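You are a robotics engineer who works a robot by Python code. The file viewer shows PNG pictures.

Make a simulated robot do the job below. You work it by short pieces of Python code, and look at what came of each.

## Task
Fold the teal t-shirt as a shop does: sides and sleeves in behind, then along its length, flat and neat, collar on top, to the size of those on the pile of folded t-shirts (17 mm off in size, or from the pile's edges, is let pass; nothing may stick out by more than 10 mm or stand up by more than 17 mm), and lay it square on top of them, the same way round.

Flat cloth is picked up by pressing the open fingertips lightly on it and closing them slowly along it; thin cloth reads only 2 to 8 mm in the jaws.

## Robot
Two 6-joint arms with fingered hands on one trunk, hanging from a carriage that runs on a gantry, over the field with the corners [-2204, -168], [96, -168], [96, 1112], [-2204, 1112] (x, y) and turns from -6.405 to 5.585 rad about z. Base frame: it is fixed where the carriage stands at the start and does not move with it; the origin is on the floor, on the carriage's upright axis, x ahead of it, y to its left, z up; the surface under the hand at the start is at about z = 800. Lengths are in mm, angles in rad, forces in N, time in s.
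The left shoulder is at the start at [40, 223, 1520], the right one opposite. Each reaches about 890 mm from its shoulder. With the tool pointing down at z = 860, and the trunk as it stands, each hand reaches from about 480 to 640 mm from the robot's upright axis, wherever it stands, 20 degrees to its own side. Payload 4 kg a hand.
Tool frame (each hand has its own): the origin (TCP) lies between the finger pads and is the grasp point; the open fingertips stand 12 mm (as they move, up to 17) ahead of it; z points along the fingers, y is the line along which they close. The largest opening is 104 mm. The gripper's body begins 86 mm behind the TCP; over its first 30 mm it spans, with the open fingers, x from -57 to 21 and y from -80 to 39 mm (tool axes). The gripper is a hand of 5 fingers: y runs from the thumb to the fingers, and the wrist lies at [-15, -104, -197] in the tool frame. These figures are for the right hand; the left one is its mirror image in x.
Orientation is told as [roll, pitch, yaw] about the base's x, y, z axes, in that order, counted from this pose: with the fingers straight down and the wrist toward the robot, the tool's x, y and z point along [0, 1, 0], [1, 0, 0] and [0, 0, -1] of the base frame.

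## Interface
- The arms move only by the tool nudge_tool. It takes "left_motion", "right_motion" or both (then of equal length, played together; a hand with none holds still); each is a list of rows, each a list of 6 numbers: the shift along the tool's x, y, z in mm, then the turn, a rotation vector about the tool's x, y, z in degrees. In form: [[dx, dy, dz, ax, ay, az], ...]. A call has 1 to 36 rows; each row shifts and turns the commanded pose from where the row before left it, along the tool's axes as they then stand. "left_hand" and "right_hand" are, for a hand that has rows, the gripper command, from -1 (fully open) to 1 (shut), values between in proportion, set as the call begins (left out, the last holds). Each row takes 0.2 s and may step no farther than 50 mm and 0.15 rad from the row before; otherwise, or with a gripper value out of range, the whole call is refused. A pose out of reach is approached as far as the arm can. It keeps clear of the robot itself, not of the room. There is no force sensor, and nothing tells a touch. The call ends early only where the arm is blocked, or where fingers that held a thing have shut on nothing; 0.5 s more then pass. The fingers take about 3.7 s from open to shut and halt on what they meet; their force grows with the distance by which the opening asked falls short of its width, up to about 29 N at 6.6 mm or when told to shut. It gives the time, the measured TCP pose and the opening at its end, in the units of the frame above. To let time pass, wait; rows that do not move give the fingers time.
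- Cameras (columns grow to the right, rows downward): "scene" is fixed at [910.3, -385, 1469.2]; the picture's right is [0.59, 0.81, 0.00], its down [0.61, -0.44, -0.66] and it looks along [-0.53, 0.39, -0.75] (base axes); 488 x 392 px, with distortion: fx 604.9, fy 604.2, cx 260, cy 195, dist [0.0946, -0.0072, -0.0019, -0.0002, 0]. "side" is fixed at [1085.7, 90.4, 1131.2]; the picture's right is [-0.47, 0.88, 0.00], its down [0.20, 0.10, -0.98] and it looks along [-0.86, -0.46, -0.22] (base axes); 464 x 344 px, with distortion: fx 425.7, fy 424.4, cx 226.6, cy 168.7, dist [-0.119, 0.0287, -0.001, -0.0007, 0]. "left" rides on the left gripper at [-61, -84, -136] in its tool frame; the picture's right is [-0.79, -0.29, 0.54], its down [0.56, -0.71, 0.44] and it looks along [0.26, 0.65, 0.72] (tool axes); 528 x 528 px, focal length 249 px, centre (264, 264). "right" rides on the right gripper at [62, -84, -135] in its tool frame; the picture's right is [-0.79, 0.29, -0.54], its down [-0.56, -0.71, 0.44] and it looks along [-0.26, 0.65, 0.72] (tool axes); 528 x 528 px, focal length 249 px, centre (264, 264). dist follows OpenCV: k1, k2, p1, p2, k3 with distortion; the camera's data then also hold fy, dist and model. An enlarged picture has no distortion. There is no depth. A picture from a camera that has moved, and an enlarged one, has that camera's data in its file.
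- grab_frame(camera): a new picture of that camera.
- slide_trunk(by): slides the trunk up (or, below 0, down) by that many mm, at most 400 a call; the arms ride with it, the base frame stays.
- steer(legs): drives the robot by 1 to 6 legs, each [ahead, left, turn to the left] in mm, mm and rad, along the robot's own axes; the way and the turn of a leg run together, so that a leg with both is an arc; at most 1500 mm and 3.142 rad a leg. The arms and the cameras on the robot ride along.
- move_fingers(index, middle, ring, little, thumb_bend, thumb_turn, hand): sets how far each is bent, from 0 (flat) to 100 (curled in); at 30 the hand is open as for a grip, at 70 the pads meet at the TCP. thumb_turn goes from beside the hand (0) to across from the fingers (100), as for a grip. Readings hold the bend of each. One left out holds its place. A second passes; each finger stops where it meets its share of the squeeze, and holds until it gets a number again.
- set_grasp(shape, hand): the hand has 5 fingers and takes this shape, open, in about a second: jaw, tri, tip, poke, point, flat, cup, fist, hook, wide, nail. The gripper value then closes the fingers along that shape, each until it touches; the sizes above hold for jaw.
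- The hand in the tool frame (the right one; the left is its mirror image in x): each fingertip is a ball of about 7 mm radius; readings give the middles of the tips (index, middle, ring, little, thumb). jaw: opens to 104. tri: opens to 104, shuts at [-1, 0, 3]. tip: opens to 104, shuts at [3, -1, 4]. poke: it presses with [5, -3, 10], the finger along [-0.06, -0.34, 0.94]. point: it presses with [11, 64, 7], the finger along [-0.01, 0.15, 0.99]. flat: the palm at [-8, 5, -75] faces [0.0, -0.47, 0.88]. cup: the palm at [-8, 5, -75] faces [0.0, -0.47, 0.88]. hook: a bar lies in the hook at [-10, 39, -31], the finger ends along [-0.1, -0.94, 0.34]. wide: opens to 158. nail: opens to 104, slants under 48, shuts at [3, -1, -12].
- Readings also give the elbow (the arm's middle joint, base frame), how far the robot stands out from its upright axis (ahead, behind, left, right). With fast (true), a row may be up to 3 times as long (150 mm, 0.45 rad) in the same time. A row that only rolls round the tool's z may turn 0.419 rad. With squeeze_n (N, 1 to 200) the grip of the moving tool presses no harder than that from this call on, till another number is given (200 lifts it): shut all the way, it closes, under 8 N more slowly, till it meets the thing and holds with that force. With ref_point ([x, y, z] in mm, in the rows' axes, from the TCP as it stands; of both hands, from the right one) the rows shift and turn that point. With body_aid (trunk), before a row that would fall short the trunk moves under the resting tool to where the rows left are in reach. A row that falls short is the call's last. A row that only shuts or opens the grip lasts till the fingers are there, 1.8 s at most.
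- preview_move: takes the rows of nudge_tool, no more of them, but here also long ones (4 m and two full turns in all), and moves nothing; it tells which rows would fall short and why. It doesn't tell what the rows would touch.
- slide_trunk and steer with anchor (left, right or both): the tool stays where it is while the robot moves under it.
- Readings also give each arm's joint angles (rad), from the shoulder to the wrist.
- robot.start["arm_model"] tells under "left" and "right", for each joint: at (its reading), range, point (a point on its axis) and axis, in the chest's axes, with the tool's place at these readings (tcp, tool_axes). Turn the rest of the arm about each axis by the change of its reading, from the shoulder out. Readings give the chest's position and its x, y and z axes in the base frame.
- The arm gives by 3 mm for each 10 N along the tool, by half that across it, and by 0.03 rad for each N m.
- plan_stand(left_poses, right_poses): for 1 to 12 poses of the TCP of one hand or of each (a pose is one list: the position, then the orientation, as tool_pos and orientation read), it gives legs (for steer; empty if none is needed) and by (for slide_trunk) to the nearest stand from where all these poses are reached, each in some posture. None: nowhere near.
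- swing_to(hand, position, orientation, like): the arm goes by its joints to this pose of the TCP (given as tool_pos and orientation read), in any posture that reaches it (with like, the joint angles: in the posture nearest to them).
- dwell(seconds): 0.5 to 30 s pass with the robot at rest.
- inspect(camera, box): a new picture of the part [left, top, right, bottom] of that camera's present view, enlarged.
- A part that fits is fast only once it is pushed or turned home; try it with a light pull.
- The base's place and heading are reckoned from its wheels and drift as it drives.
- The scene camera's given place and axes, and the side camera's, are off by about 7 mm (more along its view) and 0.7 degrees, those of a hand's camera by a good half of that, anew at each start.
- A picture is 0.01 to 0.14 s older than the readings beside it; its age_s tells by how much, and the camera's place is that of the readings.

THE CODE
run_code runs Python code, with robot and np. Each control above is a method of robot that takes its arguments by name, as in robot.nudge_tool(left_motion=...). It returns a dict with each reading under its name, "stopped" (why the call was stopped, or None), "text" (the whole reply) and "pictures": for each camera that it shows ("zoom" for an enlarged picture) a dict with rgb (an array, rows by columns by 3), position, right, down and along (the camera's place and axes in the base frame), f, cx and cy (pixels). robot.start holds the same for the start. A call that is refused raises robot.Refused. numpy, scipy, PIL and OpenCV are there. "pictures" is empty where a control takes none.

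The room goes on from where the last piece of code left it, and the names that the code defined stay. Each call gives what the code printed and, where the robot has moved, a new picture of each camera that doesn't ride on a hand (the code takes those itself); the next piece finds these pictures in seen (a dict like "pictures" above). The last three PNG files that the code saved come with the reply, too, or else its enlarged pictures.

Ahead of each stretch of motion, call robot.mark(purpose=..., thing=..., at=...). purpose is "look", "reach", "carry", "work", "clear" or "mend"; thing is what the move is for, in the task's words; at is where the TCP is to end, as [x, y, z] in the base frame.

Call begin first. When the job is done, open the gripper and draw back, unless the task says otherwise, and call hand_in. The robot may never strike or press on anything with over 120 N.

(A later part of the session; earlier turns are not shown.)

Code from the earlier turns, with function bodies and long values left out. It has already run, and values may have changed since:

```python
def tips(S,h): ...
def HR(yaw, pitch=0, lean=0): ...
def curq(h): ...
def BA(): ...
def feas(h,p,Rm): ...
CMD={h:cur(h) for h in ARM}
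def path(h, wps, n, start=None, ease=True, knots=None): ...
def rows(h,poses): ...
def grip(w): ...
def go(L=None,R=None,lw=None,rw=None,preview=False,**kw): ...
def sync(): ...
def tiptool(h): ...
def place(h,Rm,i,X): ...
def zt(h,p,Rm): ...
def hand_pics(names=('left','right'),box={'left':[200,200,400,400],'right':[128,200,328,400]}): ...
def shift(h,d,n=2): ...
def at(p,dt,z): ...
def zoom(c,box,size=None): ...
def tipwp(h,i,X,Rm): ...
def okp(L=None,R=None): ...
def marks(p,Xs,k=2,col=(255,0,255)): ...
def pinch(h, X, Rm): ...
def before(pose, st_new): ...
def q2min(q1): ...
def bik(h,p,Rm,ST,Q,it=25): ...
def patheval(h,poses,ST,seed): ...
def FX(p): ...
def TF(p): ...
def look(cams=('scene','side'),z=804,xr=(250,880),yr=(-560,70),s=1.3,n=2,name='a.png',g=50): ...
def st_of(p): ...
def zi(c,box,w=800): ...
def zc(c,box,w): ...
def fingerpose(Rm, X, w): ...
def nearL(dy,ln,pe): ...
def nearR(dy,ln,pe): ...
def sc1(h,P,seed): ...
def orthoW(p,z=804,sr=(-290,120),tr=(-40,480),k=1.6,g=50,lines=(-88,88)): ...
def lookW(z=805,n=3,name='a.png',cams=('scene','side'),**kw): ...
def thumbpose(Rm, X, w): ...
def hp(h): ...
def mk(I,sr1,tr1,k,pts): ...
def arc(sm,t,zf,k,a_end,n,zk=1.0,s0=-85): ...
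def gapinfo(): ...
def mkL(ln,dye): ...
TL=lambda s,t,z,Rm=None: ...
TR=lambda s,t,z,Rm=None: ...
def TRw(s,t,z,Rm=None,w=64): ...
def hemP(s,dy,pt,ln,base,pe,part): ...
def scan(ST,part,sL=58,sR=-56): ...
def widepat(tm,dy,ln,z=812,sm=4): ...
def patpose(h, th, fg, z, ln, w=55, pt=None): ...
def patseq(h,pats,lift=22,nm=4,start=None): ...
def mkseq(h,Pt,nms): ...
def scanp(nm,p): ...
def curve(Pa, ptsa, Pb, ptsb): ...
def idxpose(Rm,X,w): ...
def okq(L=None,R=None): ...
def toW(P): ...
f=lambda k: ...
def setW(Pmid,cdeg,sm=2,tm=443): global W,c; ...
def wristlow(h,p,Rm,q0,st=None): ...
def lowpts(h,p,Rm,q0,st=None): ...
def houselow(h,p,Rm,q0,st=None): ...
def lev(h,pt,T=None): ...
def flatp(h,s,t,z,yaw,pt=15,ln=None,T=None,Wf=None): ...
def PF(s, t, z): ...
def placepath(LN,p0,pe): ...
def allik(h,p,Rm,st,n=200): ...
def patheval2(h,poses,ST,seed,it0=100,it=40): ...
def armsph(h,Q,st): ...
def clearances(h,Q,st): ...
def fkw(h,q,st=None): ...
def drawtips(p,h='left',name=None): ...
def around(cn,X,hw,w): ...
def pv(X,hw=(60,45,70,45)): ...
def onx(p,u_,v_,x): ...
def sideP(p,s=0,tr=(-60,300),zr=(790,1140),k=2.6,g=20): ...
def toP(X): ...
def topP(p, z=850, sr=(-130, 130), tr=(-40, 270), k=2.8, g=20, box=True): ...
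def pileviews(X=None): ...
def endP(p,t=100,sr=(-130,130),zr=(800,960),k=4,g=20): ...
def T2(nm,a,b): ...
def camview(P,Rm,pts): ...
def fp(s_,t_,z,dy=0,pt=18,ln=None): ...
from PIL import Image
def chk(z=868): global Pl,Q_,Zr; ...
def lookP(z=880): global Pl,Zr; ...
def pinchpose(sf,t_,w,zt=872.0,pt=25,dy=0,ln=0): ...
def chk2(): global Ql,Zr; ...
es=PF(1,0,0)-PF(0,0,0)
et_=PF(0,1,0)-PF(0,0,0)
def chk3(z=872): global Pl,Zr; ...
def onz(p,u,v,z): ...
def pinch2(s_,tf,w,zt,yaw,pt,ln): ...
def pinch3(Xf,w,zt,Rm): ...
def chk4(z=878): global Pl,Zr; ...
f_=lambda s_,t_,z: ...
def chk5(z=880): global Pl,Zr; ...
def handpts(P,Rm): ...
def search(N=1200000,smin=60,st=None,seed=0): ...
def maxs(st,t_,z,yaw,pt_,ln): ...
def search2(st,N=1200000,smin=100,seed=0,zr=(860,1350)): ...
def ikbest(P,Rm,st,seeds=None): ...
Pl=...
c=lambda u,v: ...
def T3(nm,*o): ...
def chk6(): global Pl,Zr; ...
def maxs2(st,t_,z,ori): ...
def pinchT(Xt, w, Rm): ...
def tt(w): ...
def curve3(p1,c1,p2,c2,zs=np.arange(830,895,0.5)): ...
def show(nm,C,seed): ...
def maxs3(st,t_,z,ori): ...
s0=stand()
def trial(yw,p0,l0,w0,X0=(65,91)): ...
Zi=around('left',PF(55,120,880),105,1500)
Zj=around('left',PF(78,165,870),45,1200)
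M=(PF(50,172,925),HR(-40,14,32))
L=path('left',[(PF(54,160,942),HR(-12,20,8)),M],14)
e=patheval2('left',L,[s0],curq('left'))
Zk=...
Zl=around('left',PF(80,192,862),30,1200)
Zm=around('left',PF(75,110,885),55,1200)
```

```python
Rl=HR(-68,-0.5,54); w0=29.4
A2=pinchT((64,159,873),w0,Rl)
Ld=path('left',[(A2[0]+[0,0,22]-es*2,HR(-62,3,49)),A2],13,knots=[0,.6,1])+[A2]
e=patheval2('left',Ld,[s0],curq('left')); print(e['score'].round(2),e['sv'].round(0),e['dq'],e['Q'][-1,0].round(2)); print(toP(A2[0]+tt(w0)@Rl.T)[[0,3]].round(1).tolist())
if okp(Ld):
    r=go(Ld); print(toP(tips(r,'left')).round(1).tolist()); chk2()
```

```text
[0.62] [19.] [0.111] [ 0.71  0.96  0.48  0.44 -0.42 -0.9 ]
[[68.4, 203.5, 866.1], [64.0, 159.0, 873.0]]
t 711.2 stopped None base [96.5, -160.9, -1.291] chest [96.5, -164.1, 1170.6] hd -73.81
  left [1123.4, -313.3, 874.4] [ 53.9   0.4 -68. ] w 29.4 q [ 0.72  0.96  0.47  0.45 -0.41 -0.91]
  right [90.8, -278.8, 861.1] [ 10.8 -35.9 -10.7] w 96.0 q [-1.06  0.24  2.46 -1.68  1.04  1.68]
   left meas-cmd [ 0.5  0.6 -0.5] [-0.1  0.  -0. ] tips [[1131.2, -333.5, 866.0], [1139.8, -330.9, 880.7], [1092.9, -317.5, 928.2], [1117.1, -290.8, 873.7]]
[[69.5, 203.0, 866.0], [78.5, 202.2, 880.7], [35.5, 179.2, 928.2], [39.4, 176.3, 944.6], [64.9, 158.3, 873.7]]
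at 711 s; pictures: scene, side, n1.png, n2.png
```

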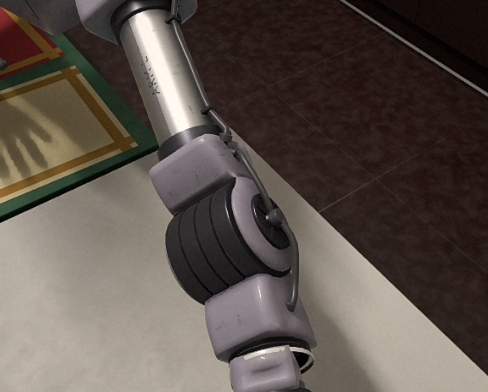

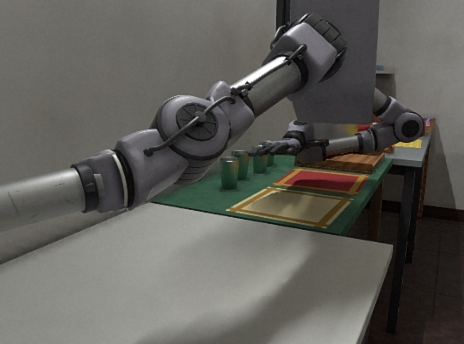

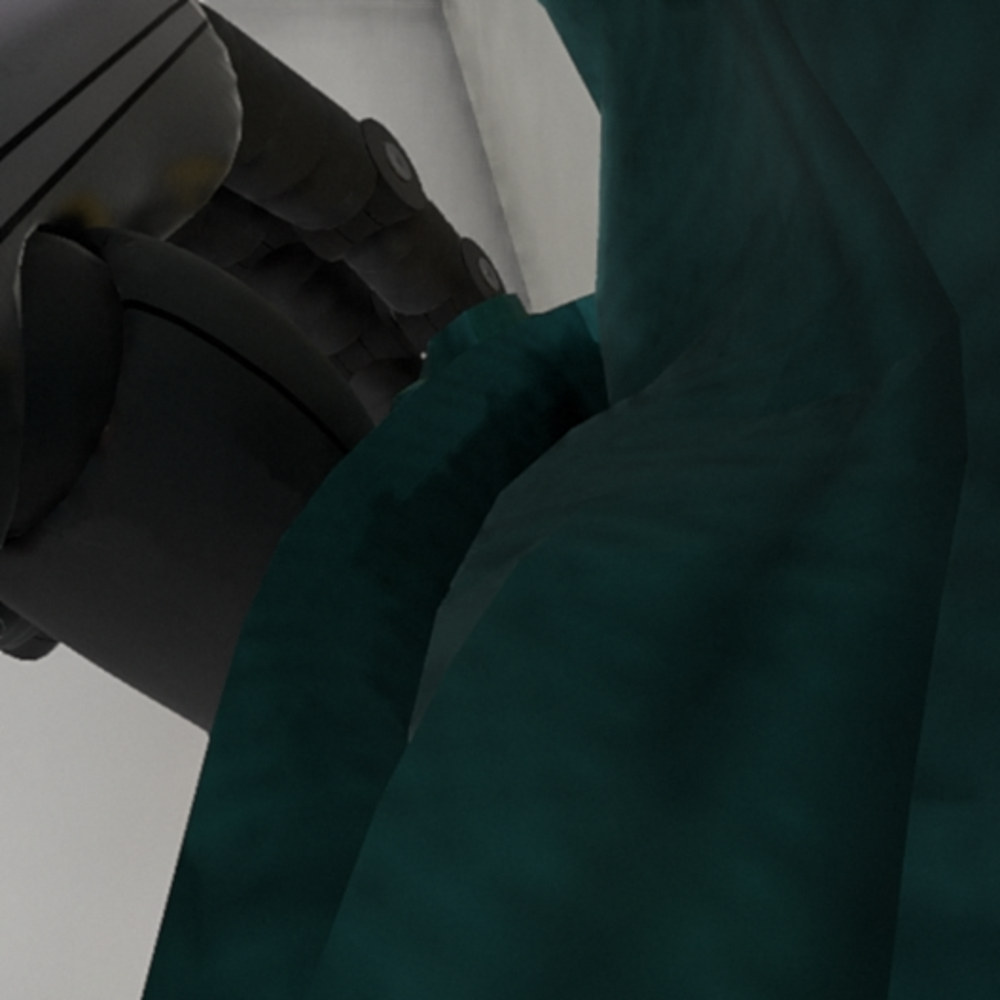

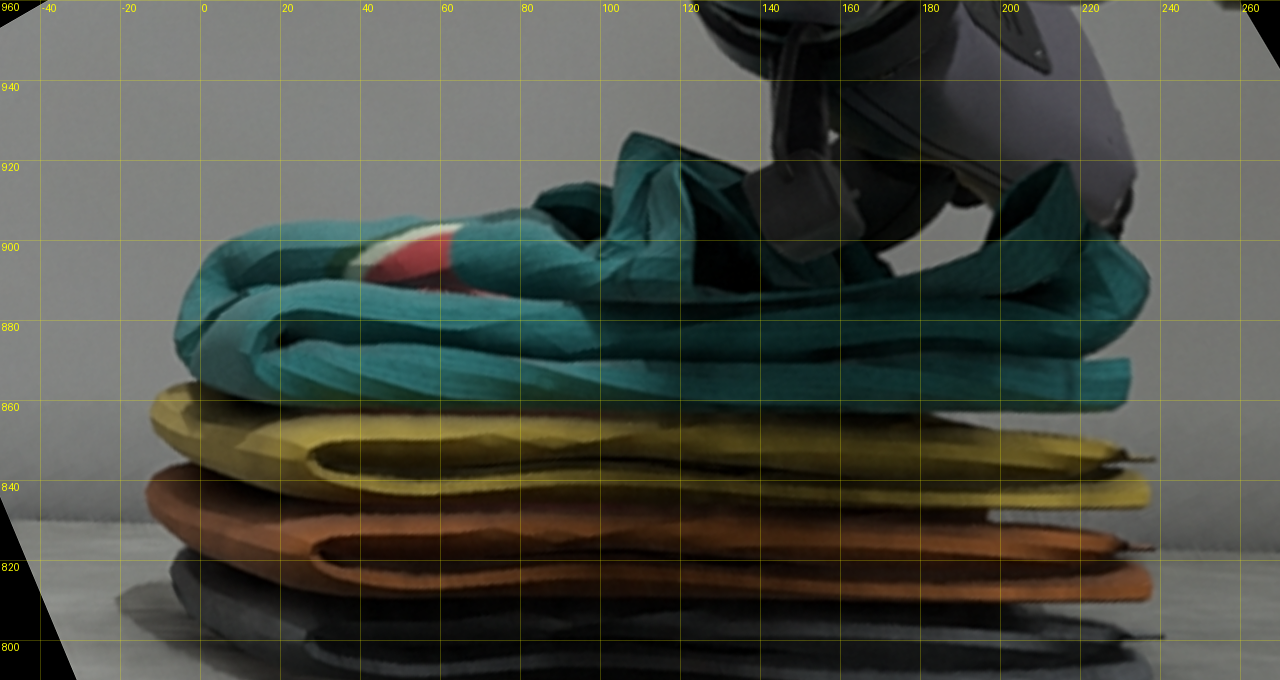

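```python
Lc=[pinchT(X,w,HR(-68,p,54)) for X,w,p in (((64,159,871.5),28,-0.5),((64,159.2,871.4),23.5,-0.3),((64,159.6,871.4),18,0.2),((64,160.2,871.5),12.5,1),((64,161,871.7),7.5,2),((64,162,872),4,3))]; Lc+=[Lc[-1]]*3
print([toP(P_[0]+tt(w)[0]@P_[1].T).round(1).tolist() for P_,w in ((Lc[0],28),(Lc[2],18),(Lc[5],4))])
if okp(Lc):
    r=go(Lc,lw=0); gapinfo(); print(toP(tips(r,'left')).round(1).tolist())
    P0,Rp=CMD['left']
    L=path('left',[(P0+[0,0,14],Rp),(P0+[0,0,40]-et_*3,HR(-64,7,46))],9)
    if okp(L):
        robot.mark(purpose='mend',thing='far side panel of the teal t-shirt, folded in behind',at=list(map(float,PF(20,175,885))))
        r=go(L); gapinfo(); chk2()
```

```text
[[68.2, 202.2, 864.7], [66.8, 192.9, 865.5], [64.8, 181.7, 867.5]]
t 713.4 stopped None base [96.5, -160.9, -1.291] chest [96.8, -164.1, 1170.6] hd -73.81
  left [1119.4, -305.1, 875.2] [ 53.9  -3.2 -67.7] w 0.0 q [ 0.49  1.    0.65  0.45 -0.39 -0.67]
  right [91.2, -278.8, 861.0] [ 10.8 -36.  -10.7] w 96.0 q [-1.06  0.24  2.46 -1.68  1.04  1.68]
   left meas-cmd [ 0.7 -0.1  0.6] [-0.2 -0.   0.3] tips [[1125.0, -319.2, 868.5], [1123.8, -296.8, 882.2], [1086.7, -307.3, 929.8], [1121.8, -307.3, 873.2]]
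left thumb-index 13.3 thumb-middle 13.9 0.0
right thumb-index 50.6 thumb-middle 74.8 96.0
[[66.5, 187.7, 868.5], [70.1, 165.6, 882.2], [31.6, 167.9, 929.8], [33.9, 163.6, 947.1], [66.0, 175.3, 873.2]]
t 715.9 stopped None base [96.5, -160.9, -1.291] chest [96.3, -164.0, 1170.6] hd -73.81
  left [1118.0, -300.9, 914.0] [ 46.   -7.  -64.1] w 0.0 q [ 0.46  1.1   0.76  0.61 -0.54 -0.59]
  right [90.6, -278.6, 861.1] [ 10.8 -35.9 -10.7] w 96.0 q [-1.06  0.24  2.46 -1.68  1.04  1.68]
   left meas-cmd [-0.1  1.1 -0.6] [ 0.  -0.  -0.1] tips [[1123.3, -316.6, 908.1], [1120.6, -290.0, 920.3], [1087.3, -302.9, 978.5], [1120.1, -304.7, 913.6]]
left thumb-index 13.4 thumb-middle 16.2 0.0
right thumb-index 50.6 thumb-middle 74.8 96.0
at 716 s; pictures: scene, side, n1.png, n2.png
```

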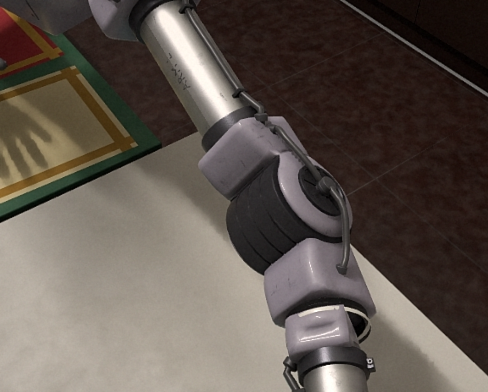

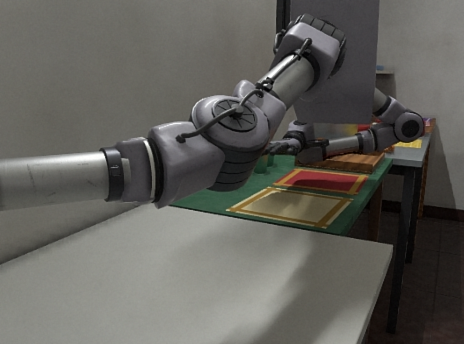

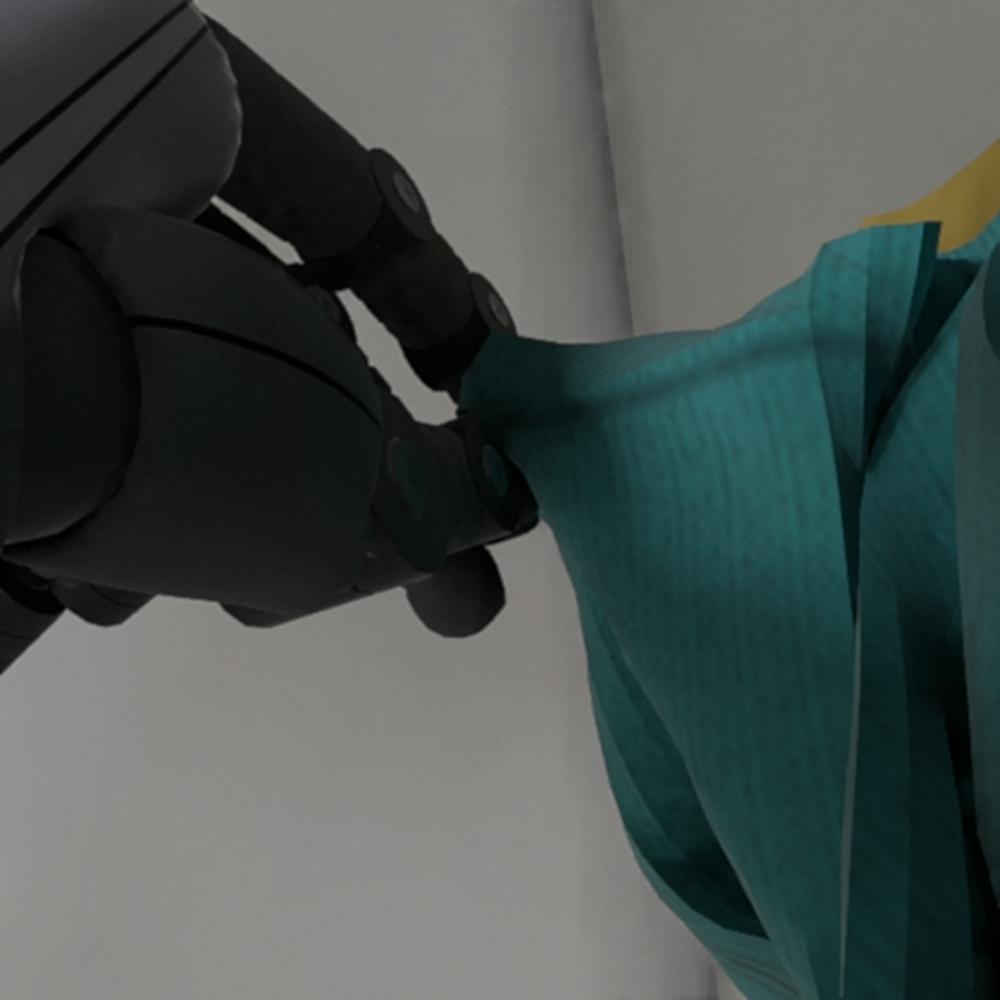

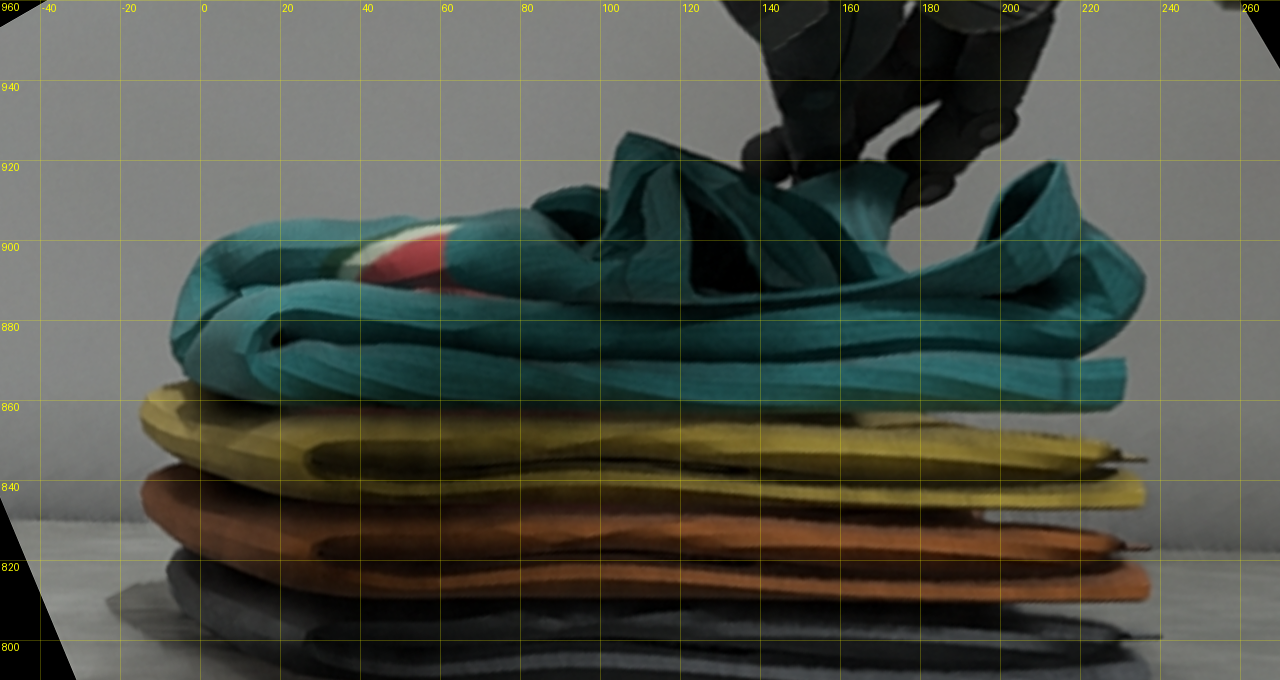

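```python
print(toP(CMD['left'][0]).round(1))
L=path('left',[(PF(68,160,945),HR(-63,9,43)),(PF(70,152,970),HR(-62,11,40))],12)
e=patheval2('left',L,[s0],curq('left')); print(e['score'].round(2),e['sv'].round(0),e['dq'],e['Q'][-1,0].round(2))
if okp(L):
    r=go(L); gapinfo(); chk6()
```

```text
[ 63.4 169.4 914.6]
[0.77] [23.] [0.025] [ 0.38  1.25  0.85  0.84 -0.61 -0.54]
t 719.0 stopped None base [96.5, -160.9, -1.291] chest [96.3, -164.0, 1170.6] hd -73.81
  left [1120.9, -283.2, 968.9] [ 39.8 -10.7 -62.1] w 0.0 q [ 0.4   1.24  0.84  0.85 -0.62 -0.56]
  right [90.6, -278.6, 861.1] [ 10.8 -35.9 -10.7] w 96.0 q [-1.06  0.24  2.46 -1.68  1.04  1.68]
   left meas-cmd [ 0.1  0.4 -1.1] [ 0.2  0.3 -0.1] tips [[1126.1, -299.4, 964.4], [1123.7, -271.7, 973.9], [1094.5, -278.7, 1035.1], [1123.1, -287.0, 968.8]]
left thumb-index 13.4 thumb-middle 16.2 0.0
right thumb-index 50.6 thumb-middle 74.8 96.0
at 719 s; pictures: scene, side, n1.png, n2.png
```

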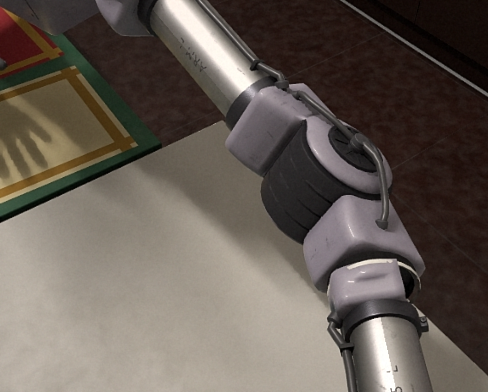

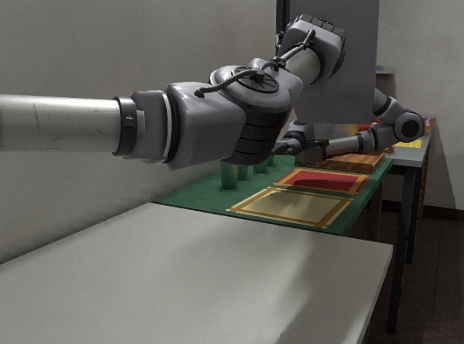

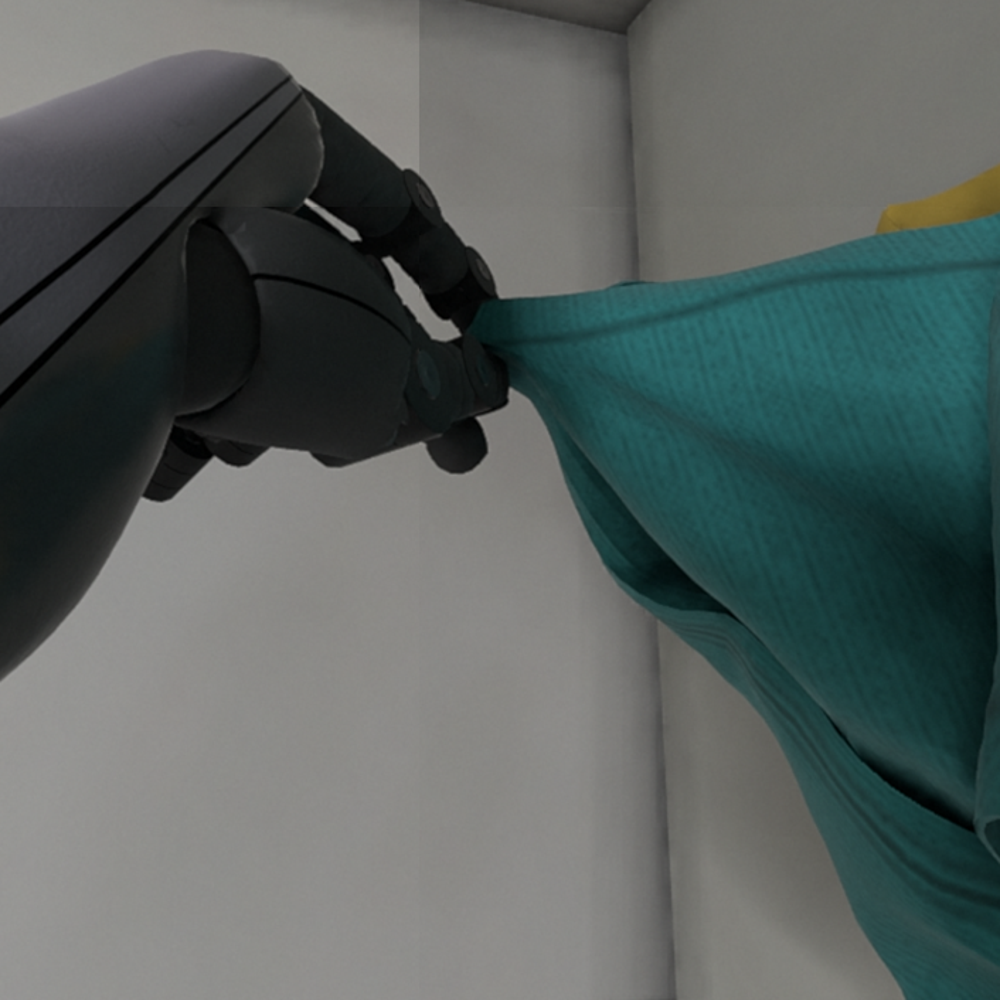

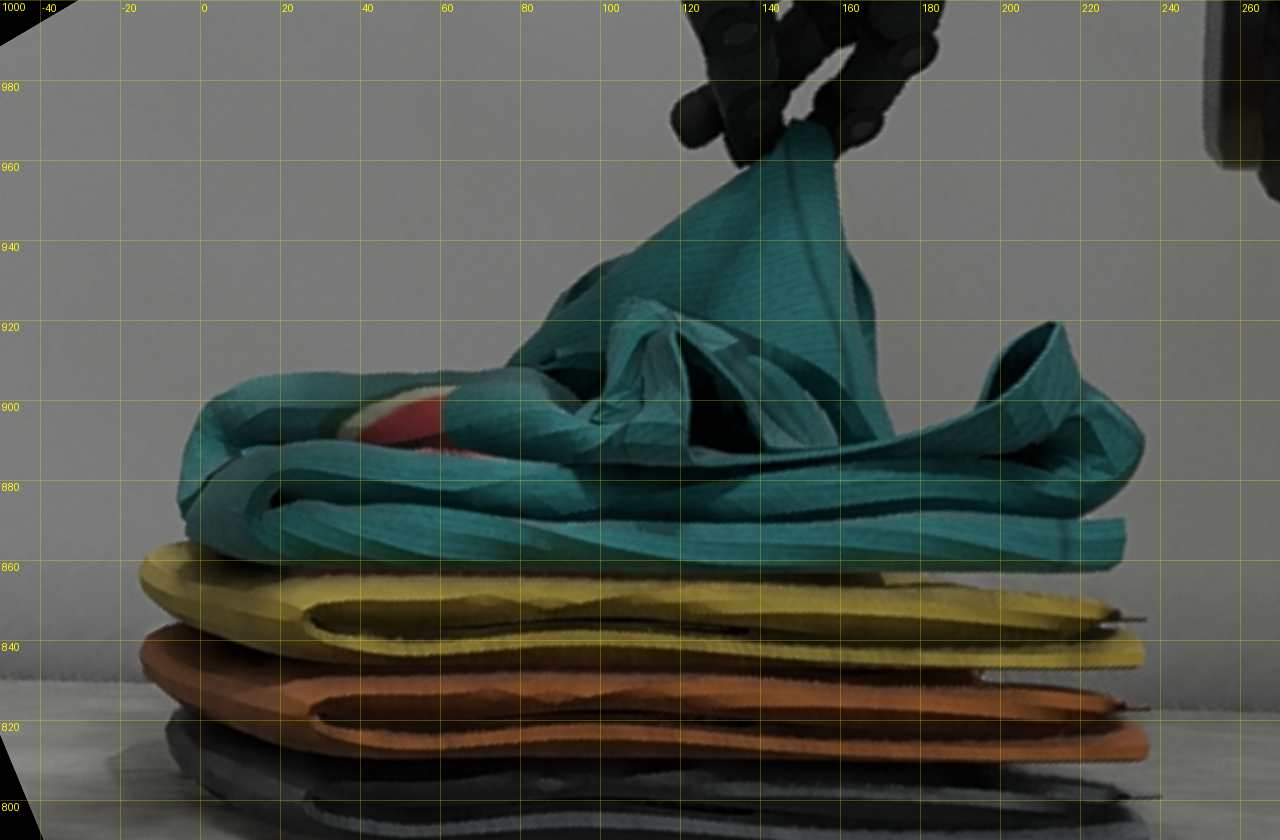

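```python
Image.fromarray(Pl['rgb'][400:1056,450:1056]).resize((1212,1312),Image.BICUBIC).save('n1.png')
Zn=around('right',PF(70,140,930),14,1200); Image.fromarray(Zn['rgb']).save('n2.png')
Zo=around('left',PF(70,130,935),70,1300); Image.fromarray(Zo['rgb']).save('n3.png'); print(toP(Zo['position']))
```

```text
[ -86.064   95.812 1022.748]
at 719 s; pictures: n1.png, n2.png, n3.png
```

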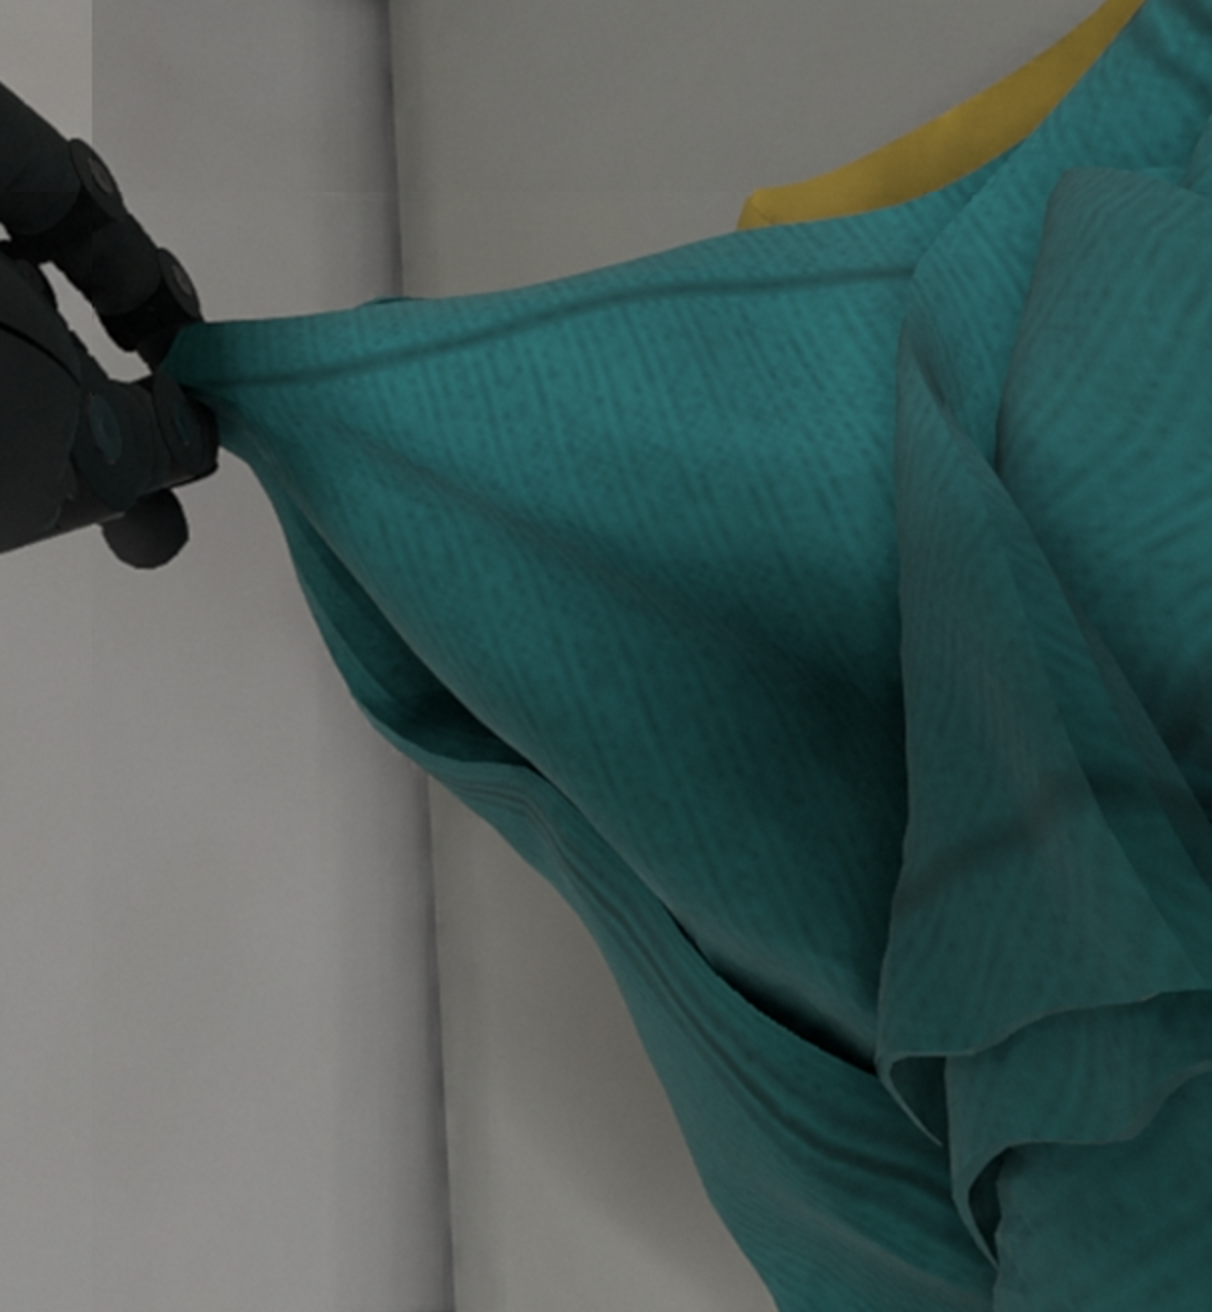

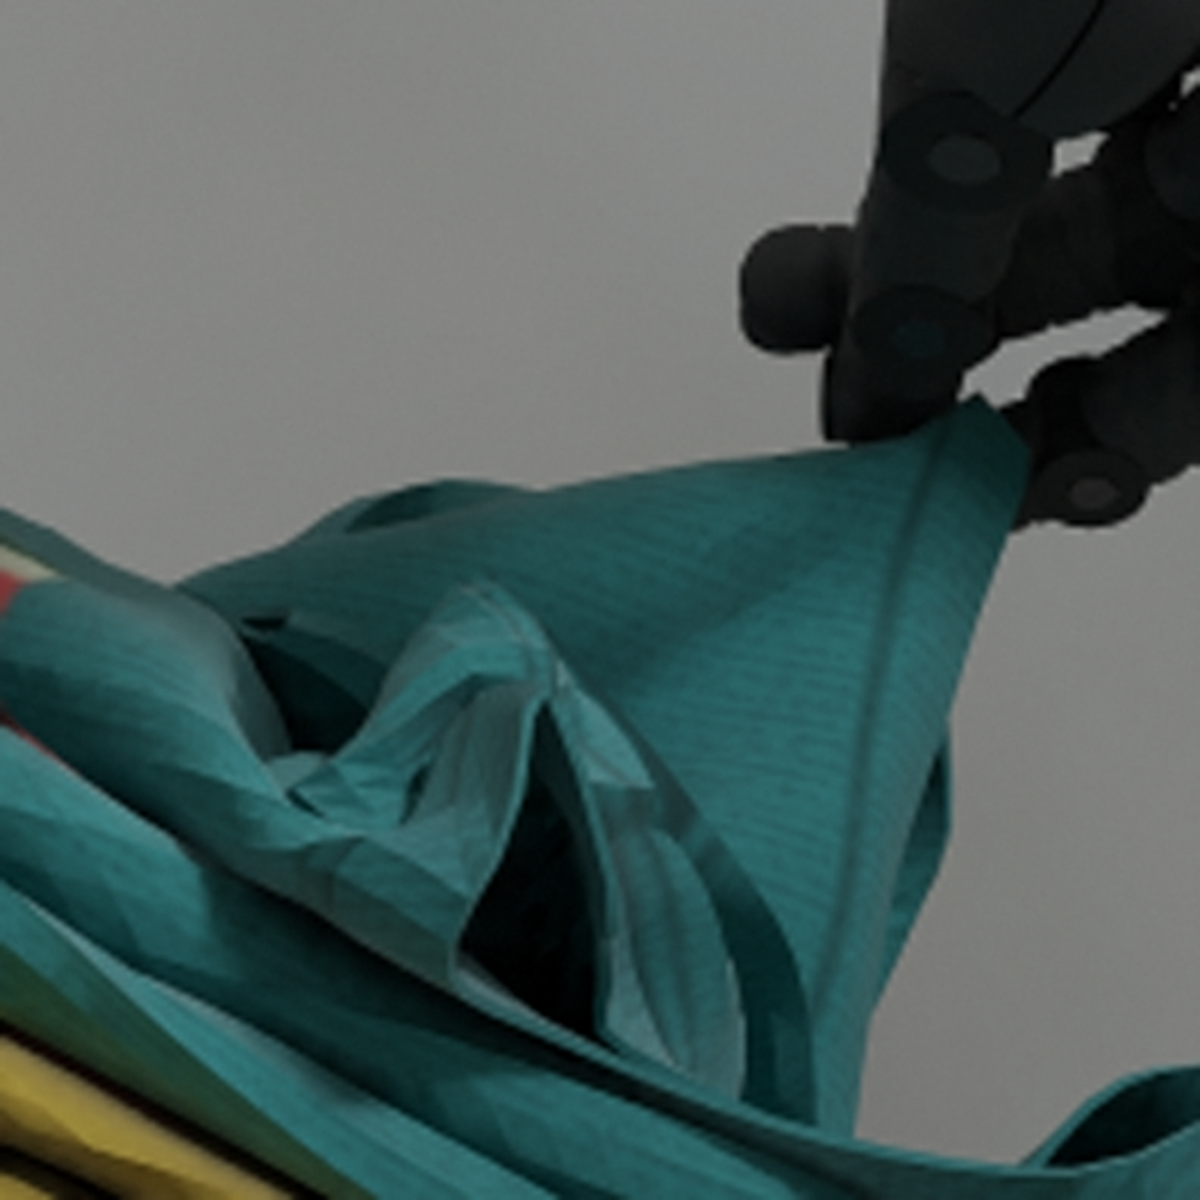

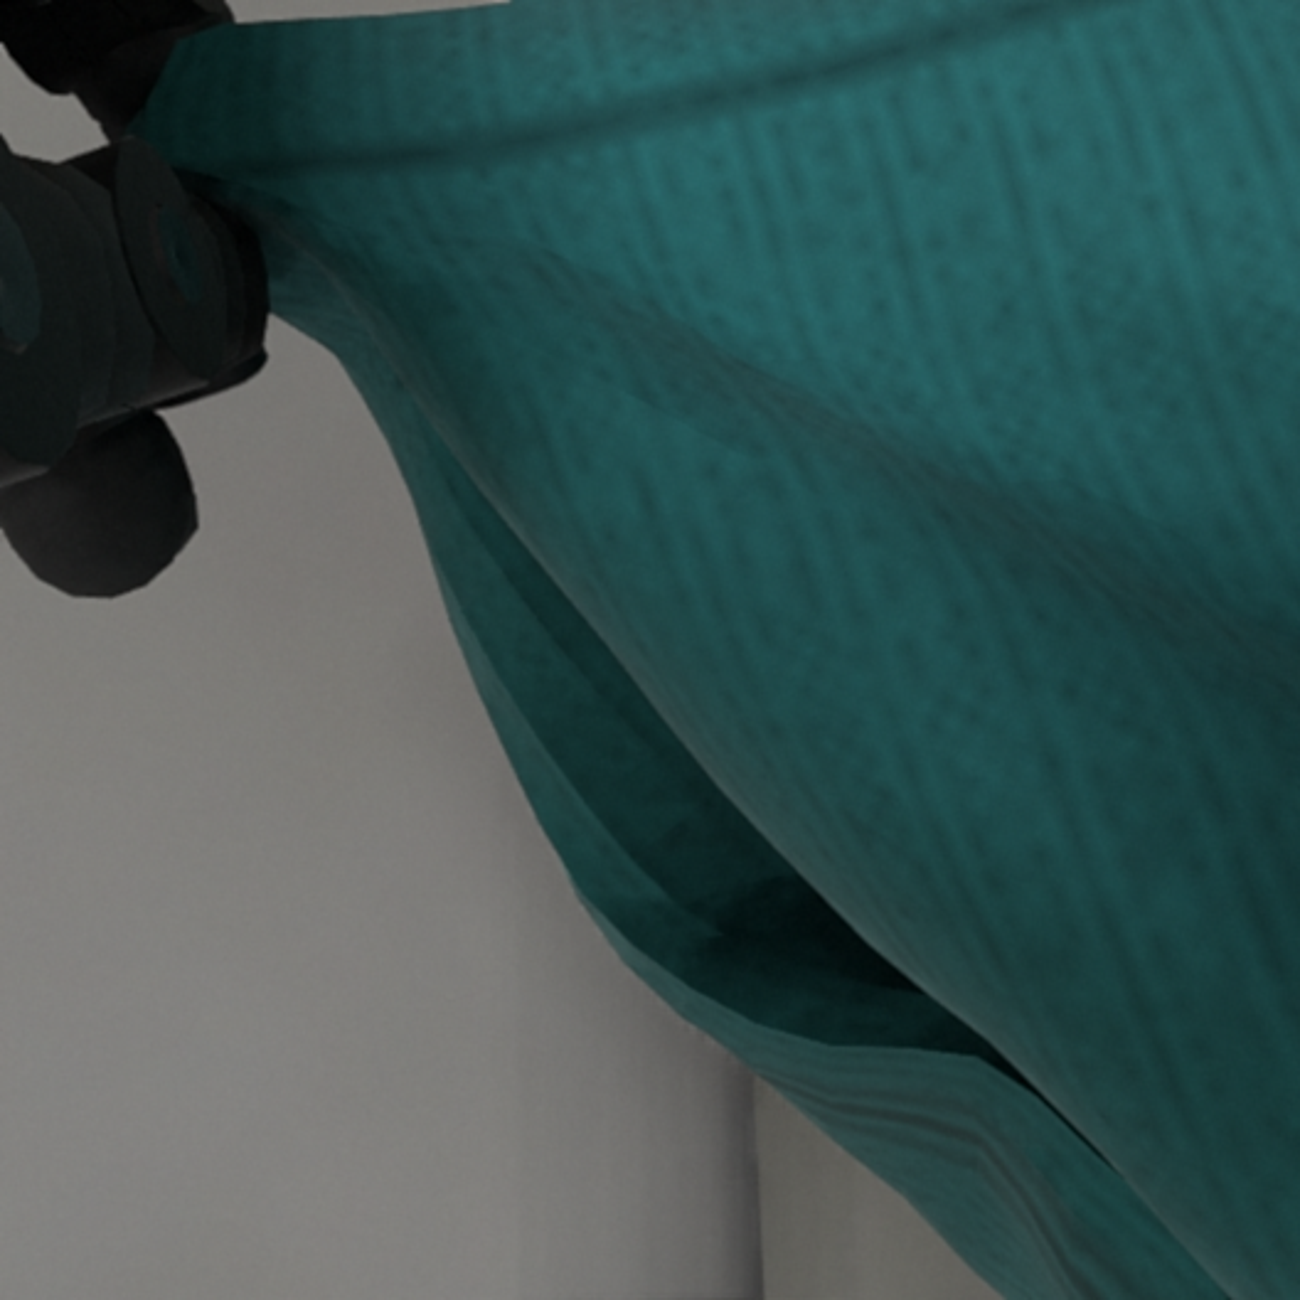

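```python
WP=[(PF(75,160,945),HR(-64,8,45)),(PF(73,165,922),HR(-64,6,48)),(PF(55,167,912),HR(-61,5,47)),(PF(28,165,903),HR(-55,5,46)),(PF(4,162,893),HR(-49,5,45))]
L=path('left',WP,24)
e=patheval2('left',L,[s0],curq('left')); print(e['score'].round(2),e['sv'].round(0),e['dq'],e['Q'][::4,0].round(2))
if okp(L):
    r=go(L); gapinfo(); chk6()
```

```text
[0.8] [24.] [0.101] [[ 0.41  1.23  0.84  0.82 -0.61 -0.56]
 [ 0.51  1.16  0.76  0.73 -0.6  -0.67]
 [ 0.54  1.1   0.7   0.61 -0.55 -0.68]
 [ 0.42  1.08  0.81  0.45 -0.59 -0.42]
 [ 0.28  1.09  0.95  0.3  -0.68 -0.11]
 [ 0.21  1.09  1.04  0.22 -0.77  0.06]]
t 724.3 stopped None base [96.5, -160.9, -1.291] chest [96.3, -164.0, 1170.5] hd -73.81
  left [1058.9, -307.0, 892.0] [ 44.9  -5.  -48.8] w 0.0 q [ 0.2   1.08  1.07  0.18 -0.83  0.13]
  right [90.6, -278.6, 861.0] [ 10.8 -35.9 -10.7] w 96.0 q [-1.06  0.24  2.46 -1.68  1.04  1.68]
   left meas-cmd [ 0.5  0.4 -1. ] [-0.   0.1  0.2] tips [[1067.9, -320.7, 885.6], [1058.8, -295.9, 898.5], [1032.2, -317.8, 957.4], [1061.9, -310.1, 891.5]]
left thumb-index 13.4 thumb-middle 16.2 0.0
right thumb-index 50.6 thumb-middle 74.8 96.0
at 724 s; pictures: scene, side, n1.png, n2.png
```

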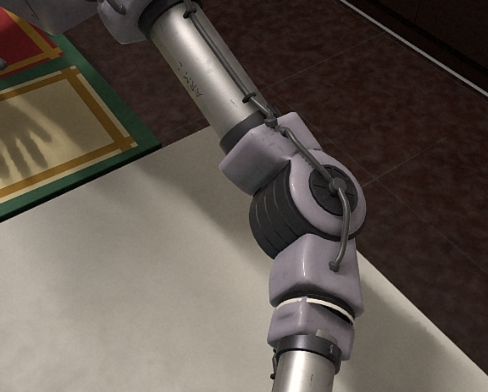

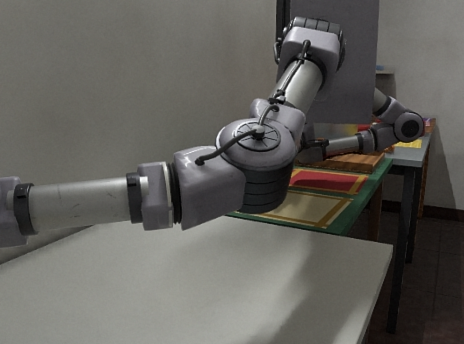

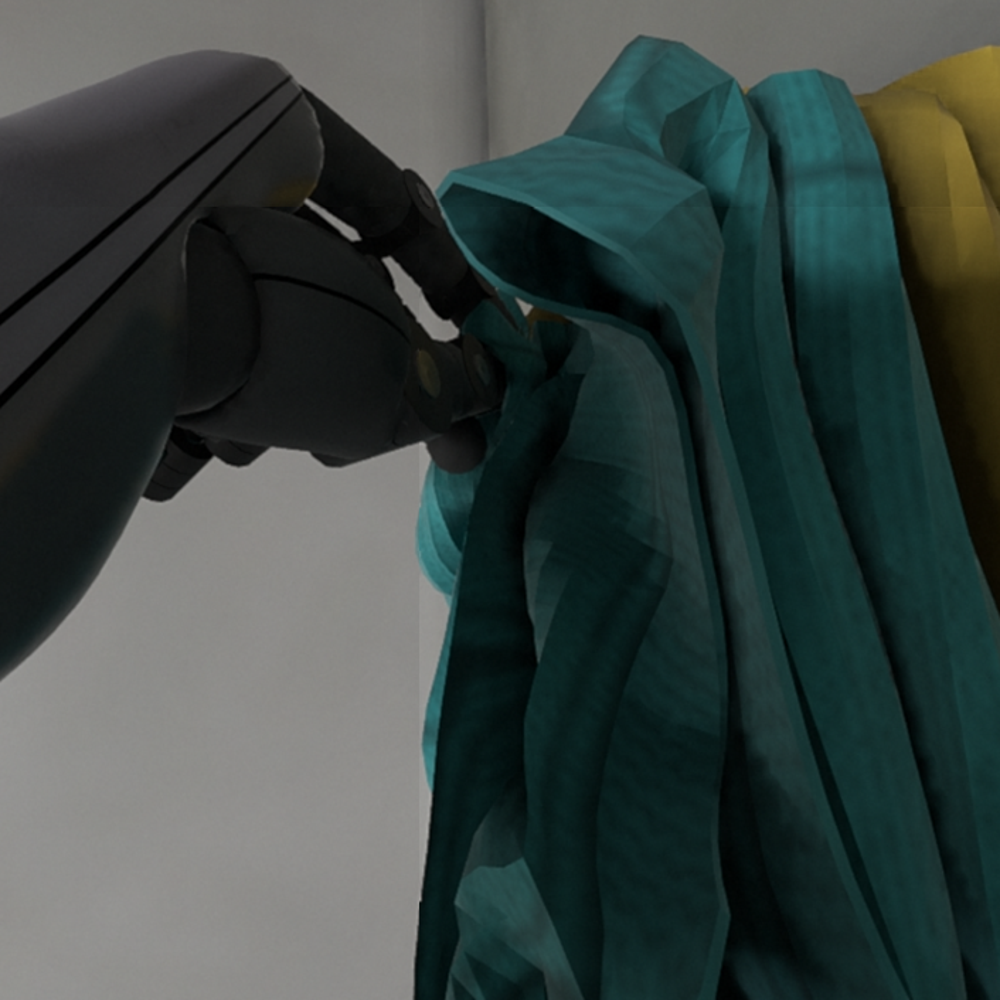

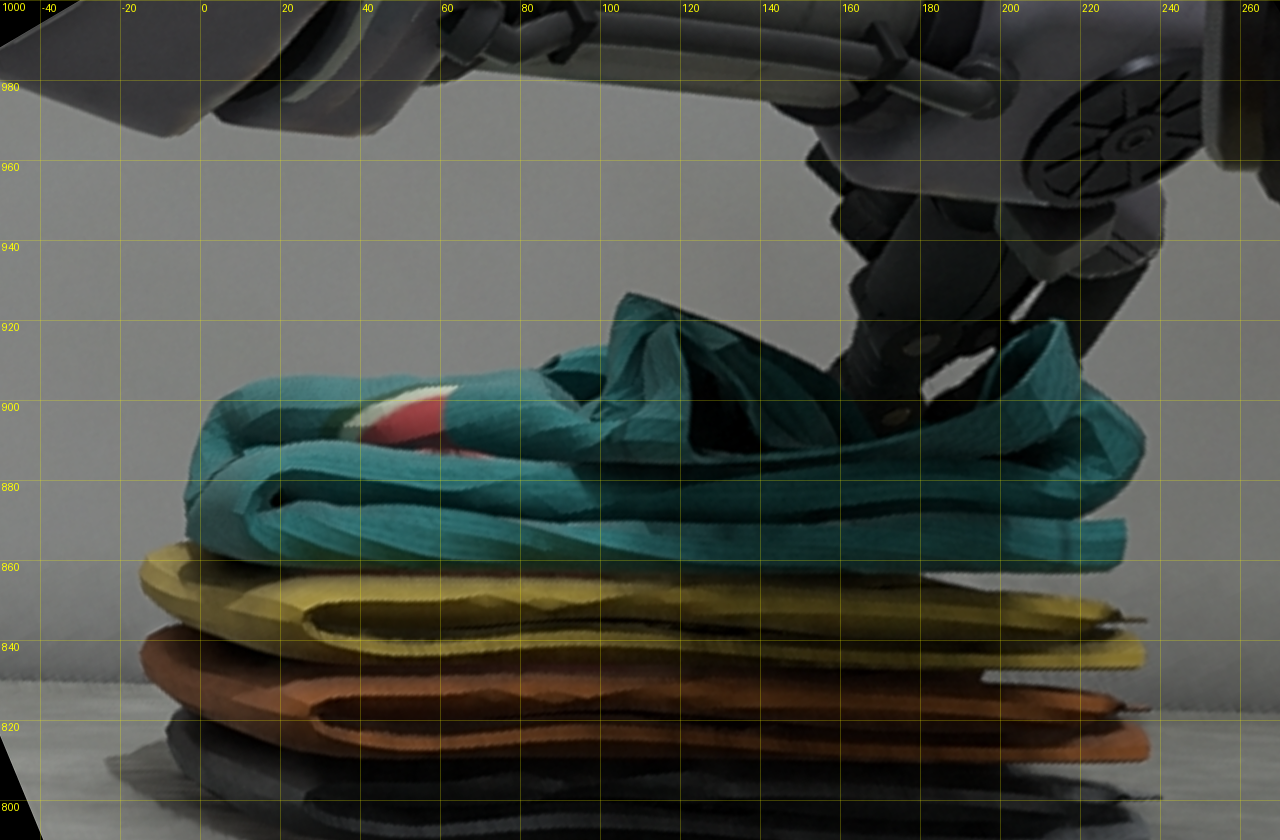

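```python
P0,Rp=CMD['left']
Lo=[(P0+[0,0,dz],Rp) for dz in (-3,-3,-2,0,3)]
Hh=(PF(82,125,990),HR(22,16,-26))
L=path('left',[(P0+[0,0,34],HR(-44,7,43)),(PF(45,155,962),HR(-10,18,12)),Hh],24,start=Lo[-1])
e=patheval2('left',Lo+L,[s0],curq('left')); print(e['score'].round(2),e['sv'].round(0),e['dq'],e['Q'][-1,0].round(2),toP(handpts(*L[-1])[-3]).round(0))
if okp(Lo+L):
    robot.mark(purpose='mend',thing='far side panel of the teal t-shirt',at=list(map(float,Hh[0])))
    r=go(Lo+L,lw=26); lookP(872)
    Zi=around('left',PF(50,120,880),100,1500); Image.fromarray(Zi['rgb']).save('n3.png')
```

```text
[0.69] [21.] [0.075] [ 0.36  1.25  0.82  0.44 -0.8   1.32] [ -39.  141. 1110.]
t 730.6 stopped None base [96.5, -160.9, -1.291] chest [96.4, -164.2, 1170.6] hd -73.81
  left [1127.2, -254.6, 989.0] [-25.9 -15.7  22.2] w 25.3 q [ 0.39  1.25  0.81  0.43 -0.81  1.3 ]
  right [90.7, -279.0, 861.1] [ 10.8 -35.9 -10.7] w 96.0 q [-1.06  0.24  2.46 -1.68  1.04  1.68]
   left meas-cmd [ 0.5  0.1 -1. ] [-0.   0.3  0.3] tips [[1148.5, -254.6, 994.2], [1144.0, -239.6, 986.9], [1093.9, -217.3, 1024.2], [1109.7, -264.1, 981.5]]
[ -40.22   138.448 1112.819]
at 731 s; pictures: scene, side, n1.png, n2.png, n3.png
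```

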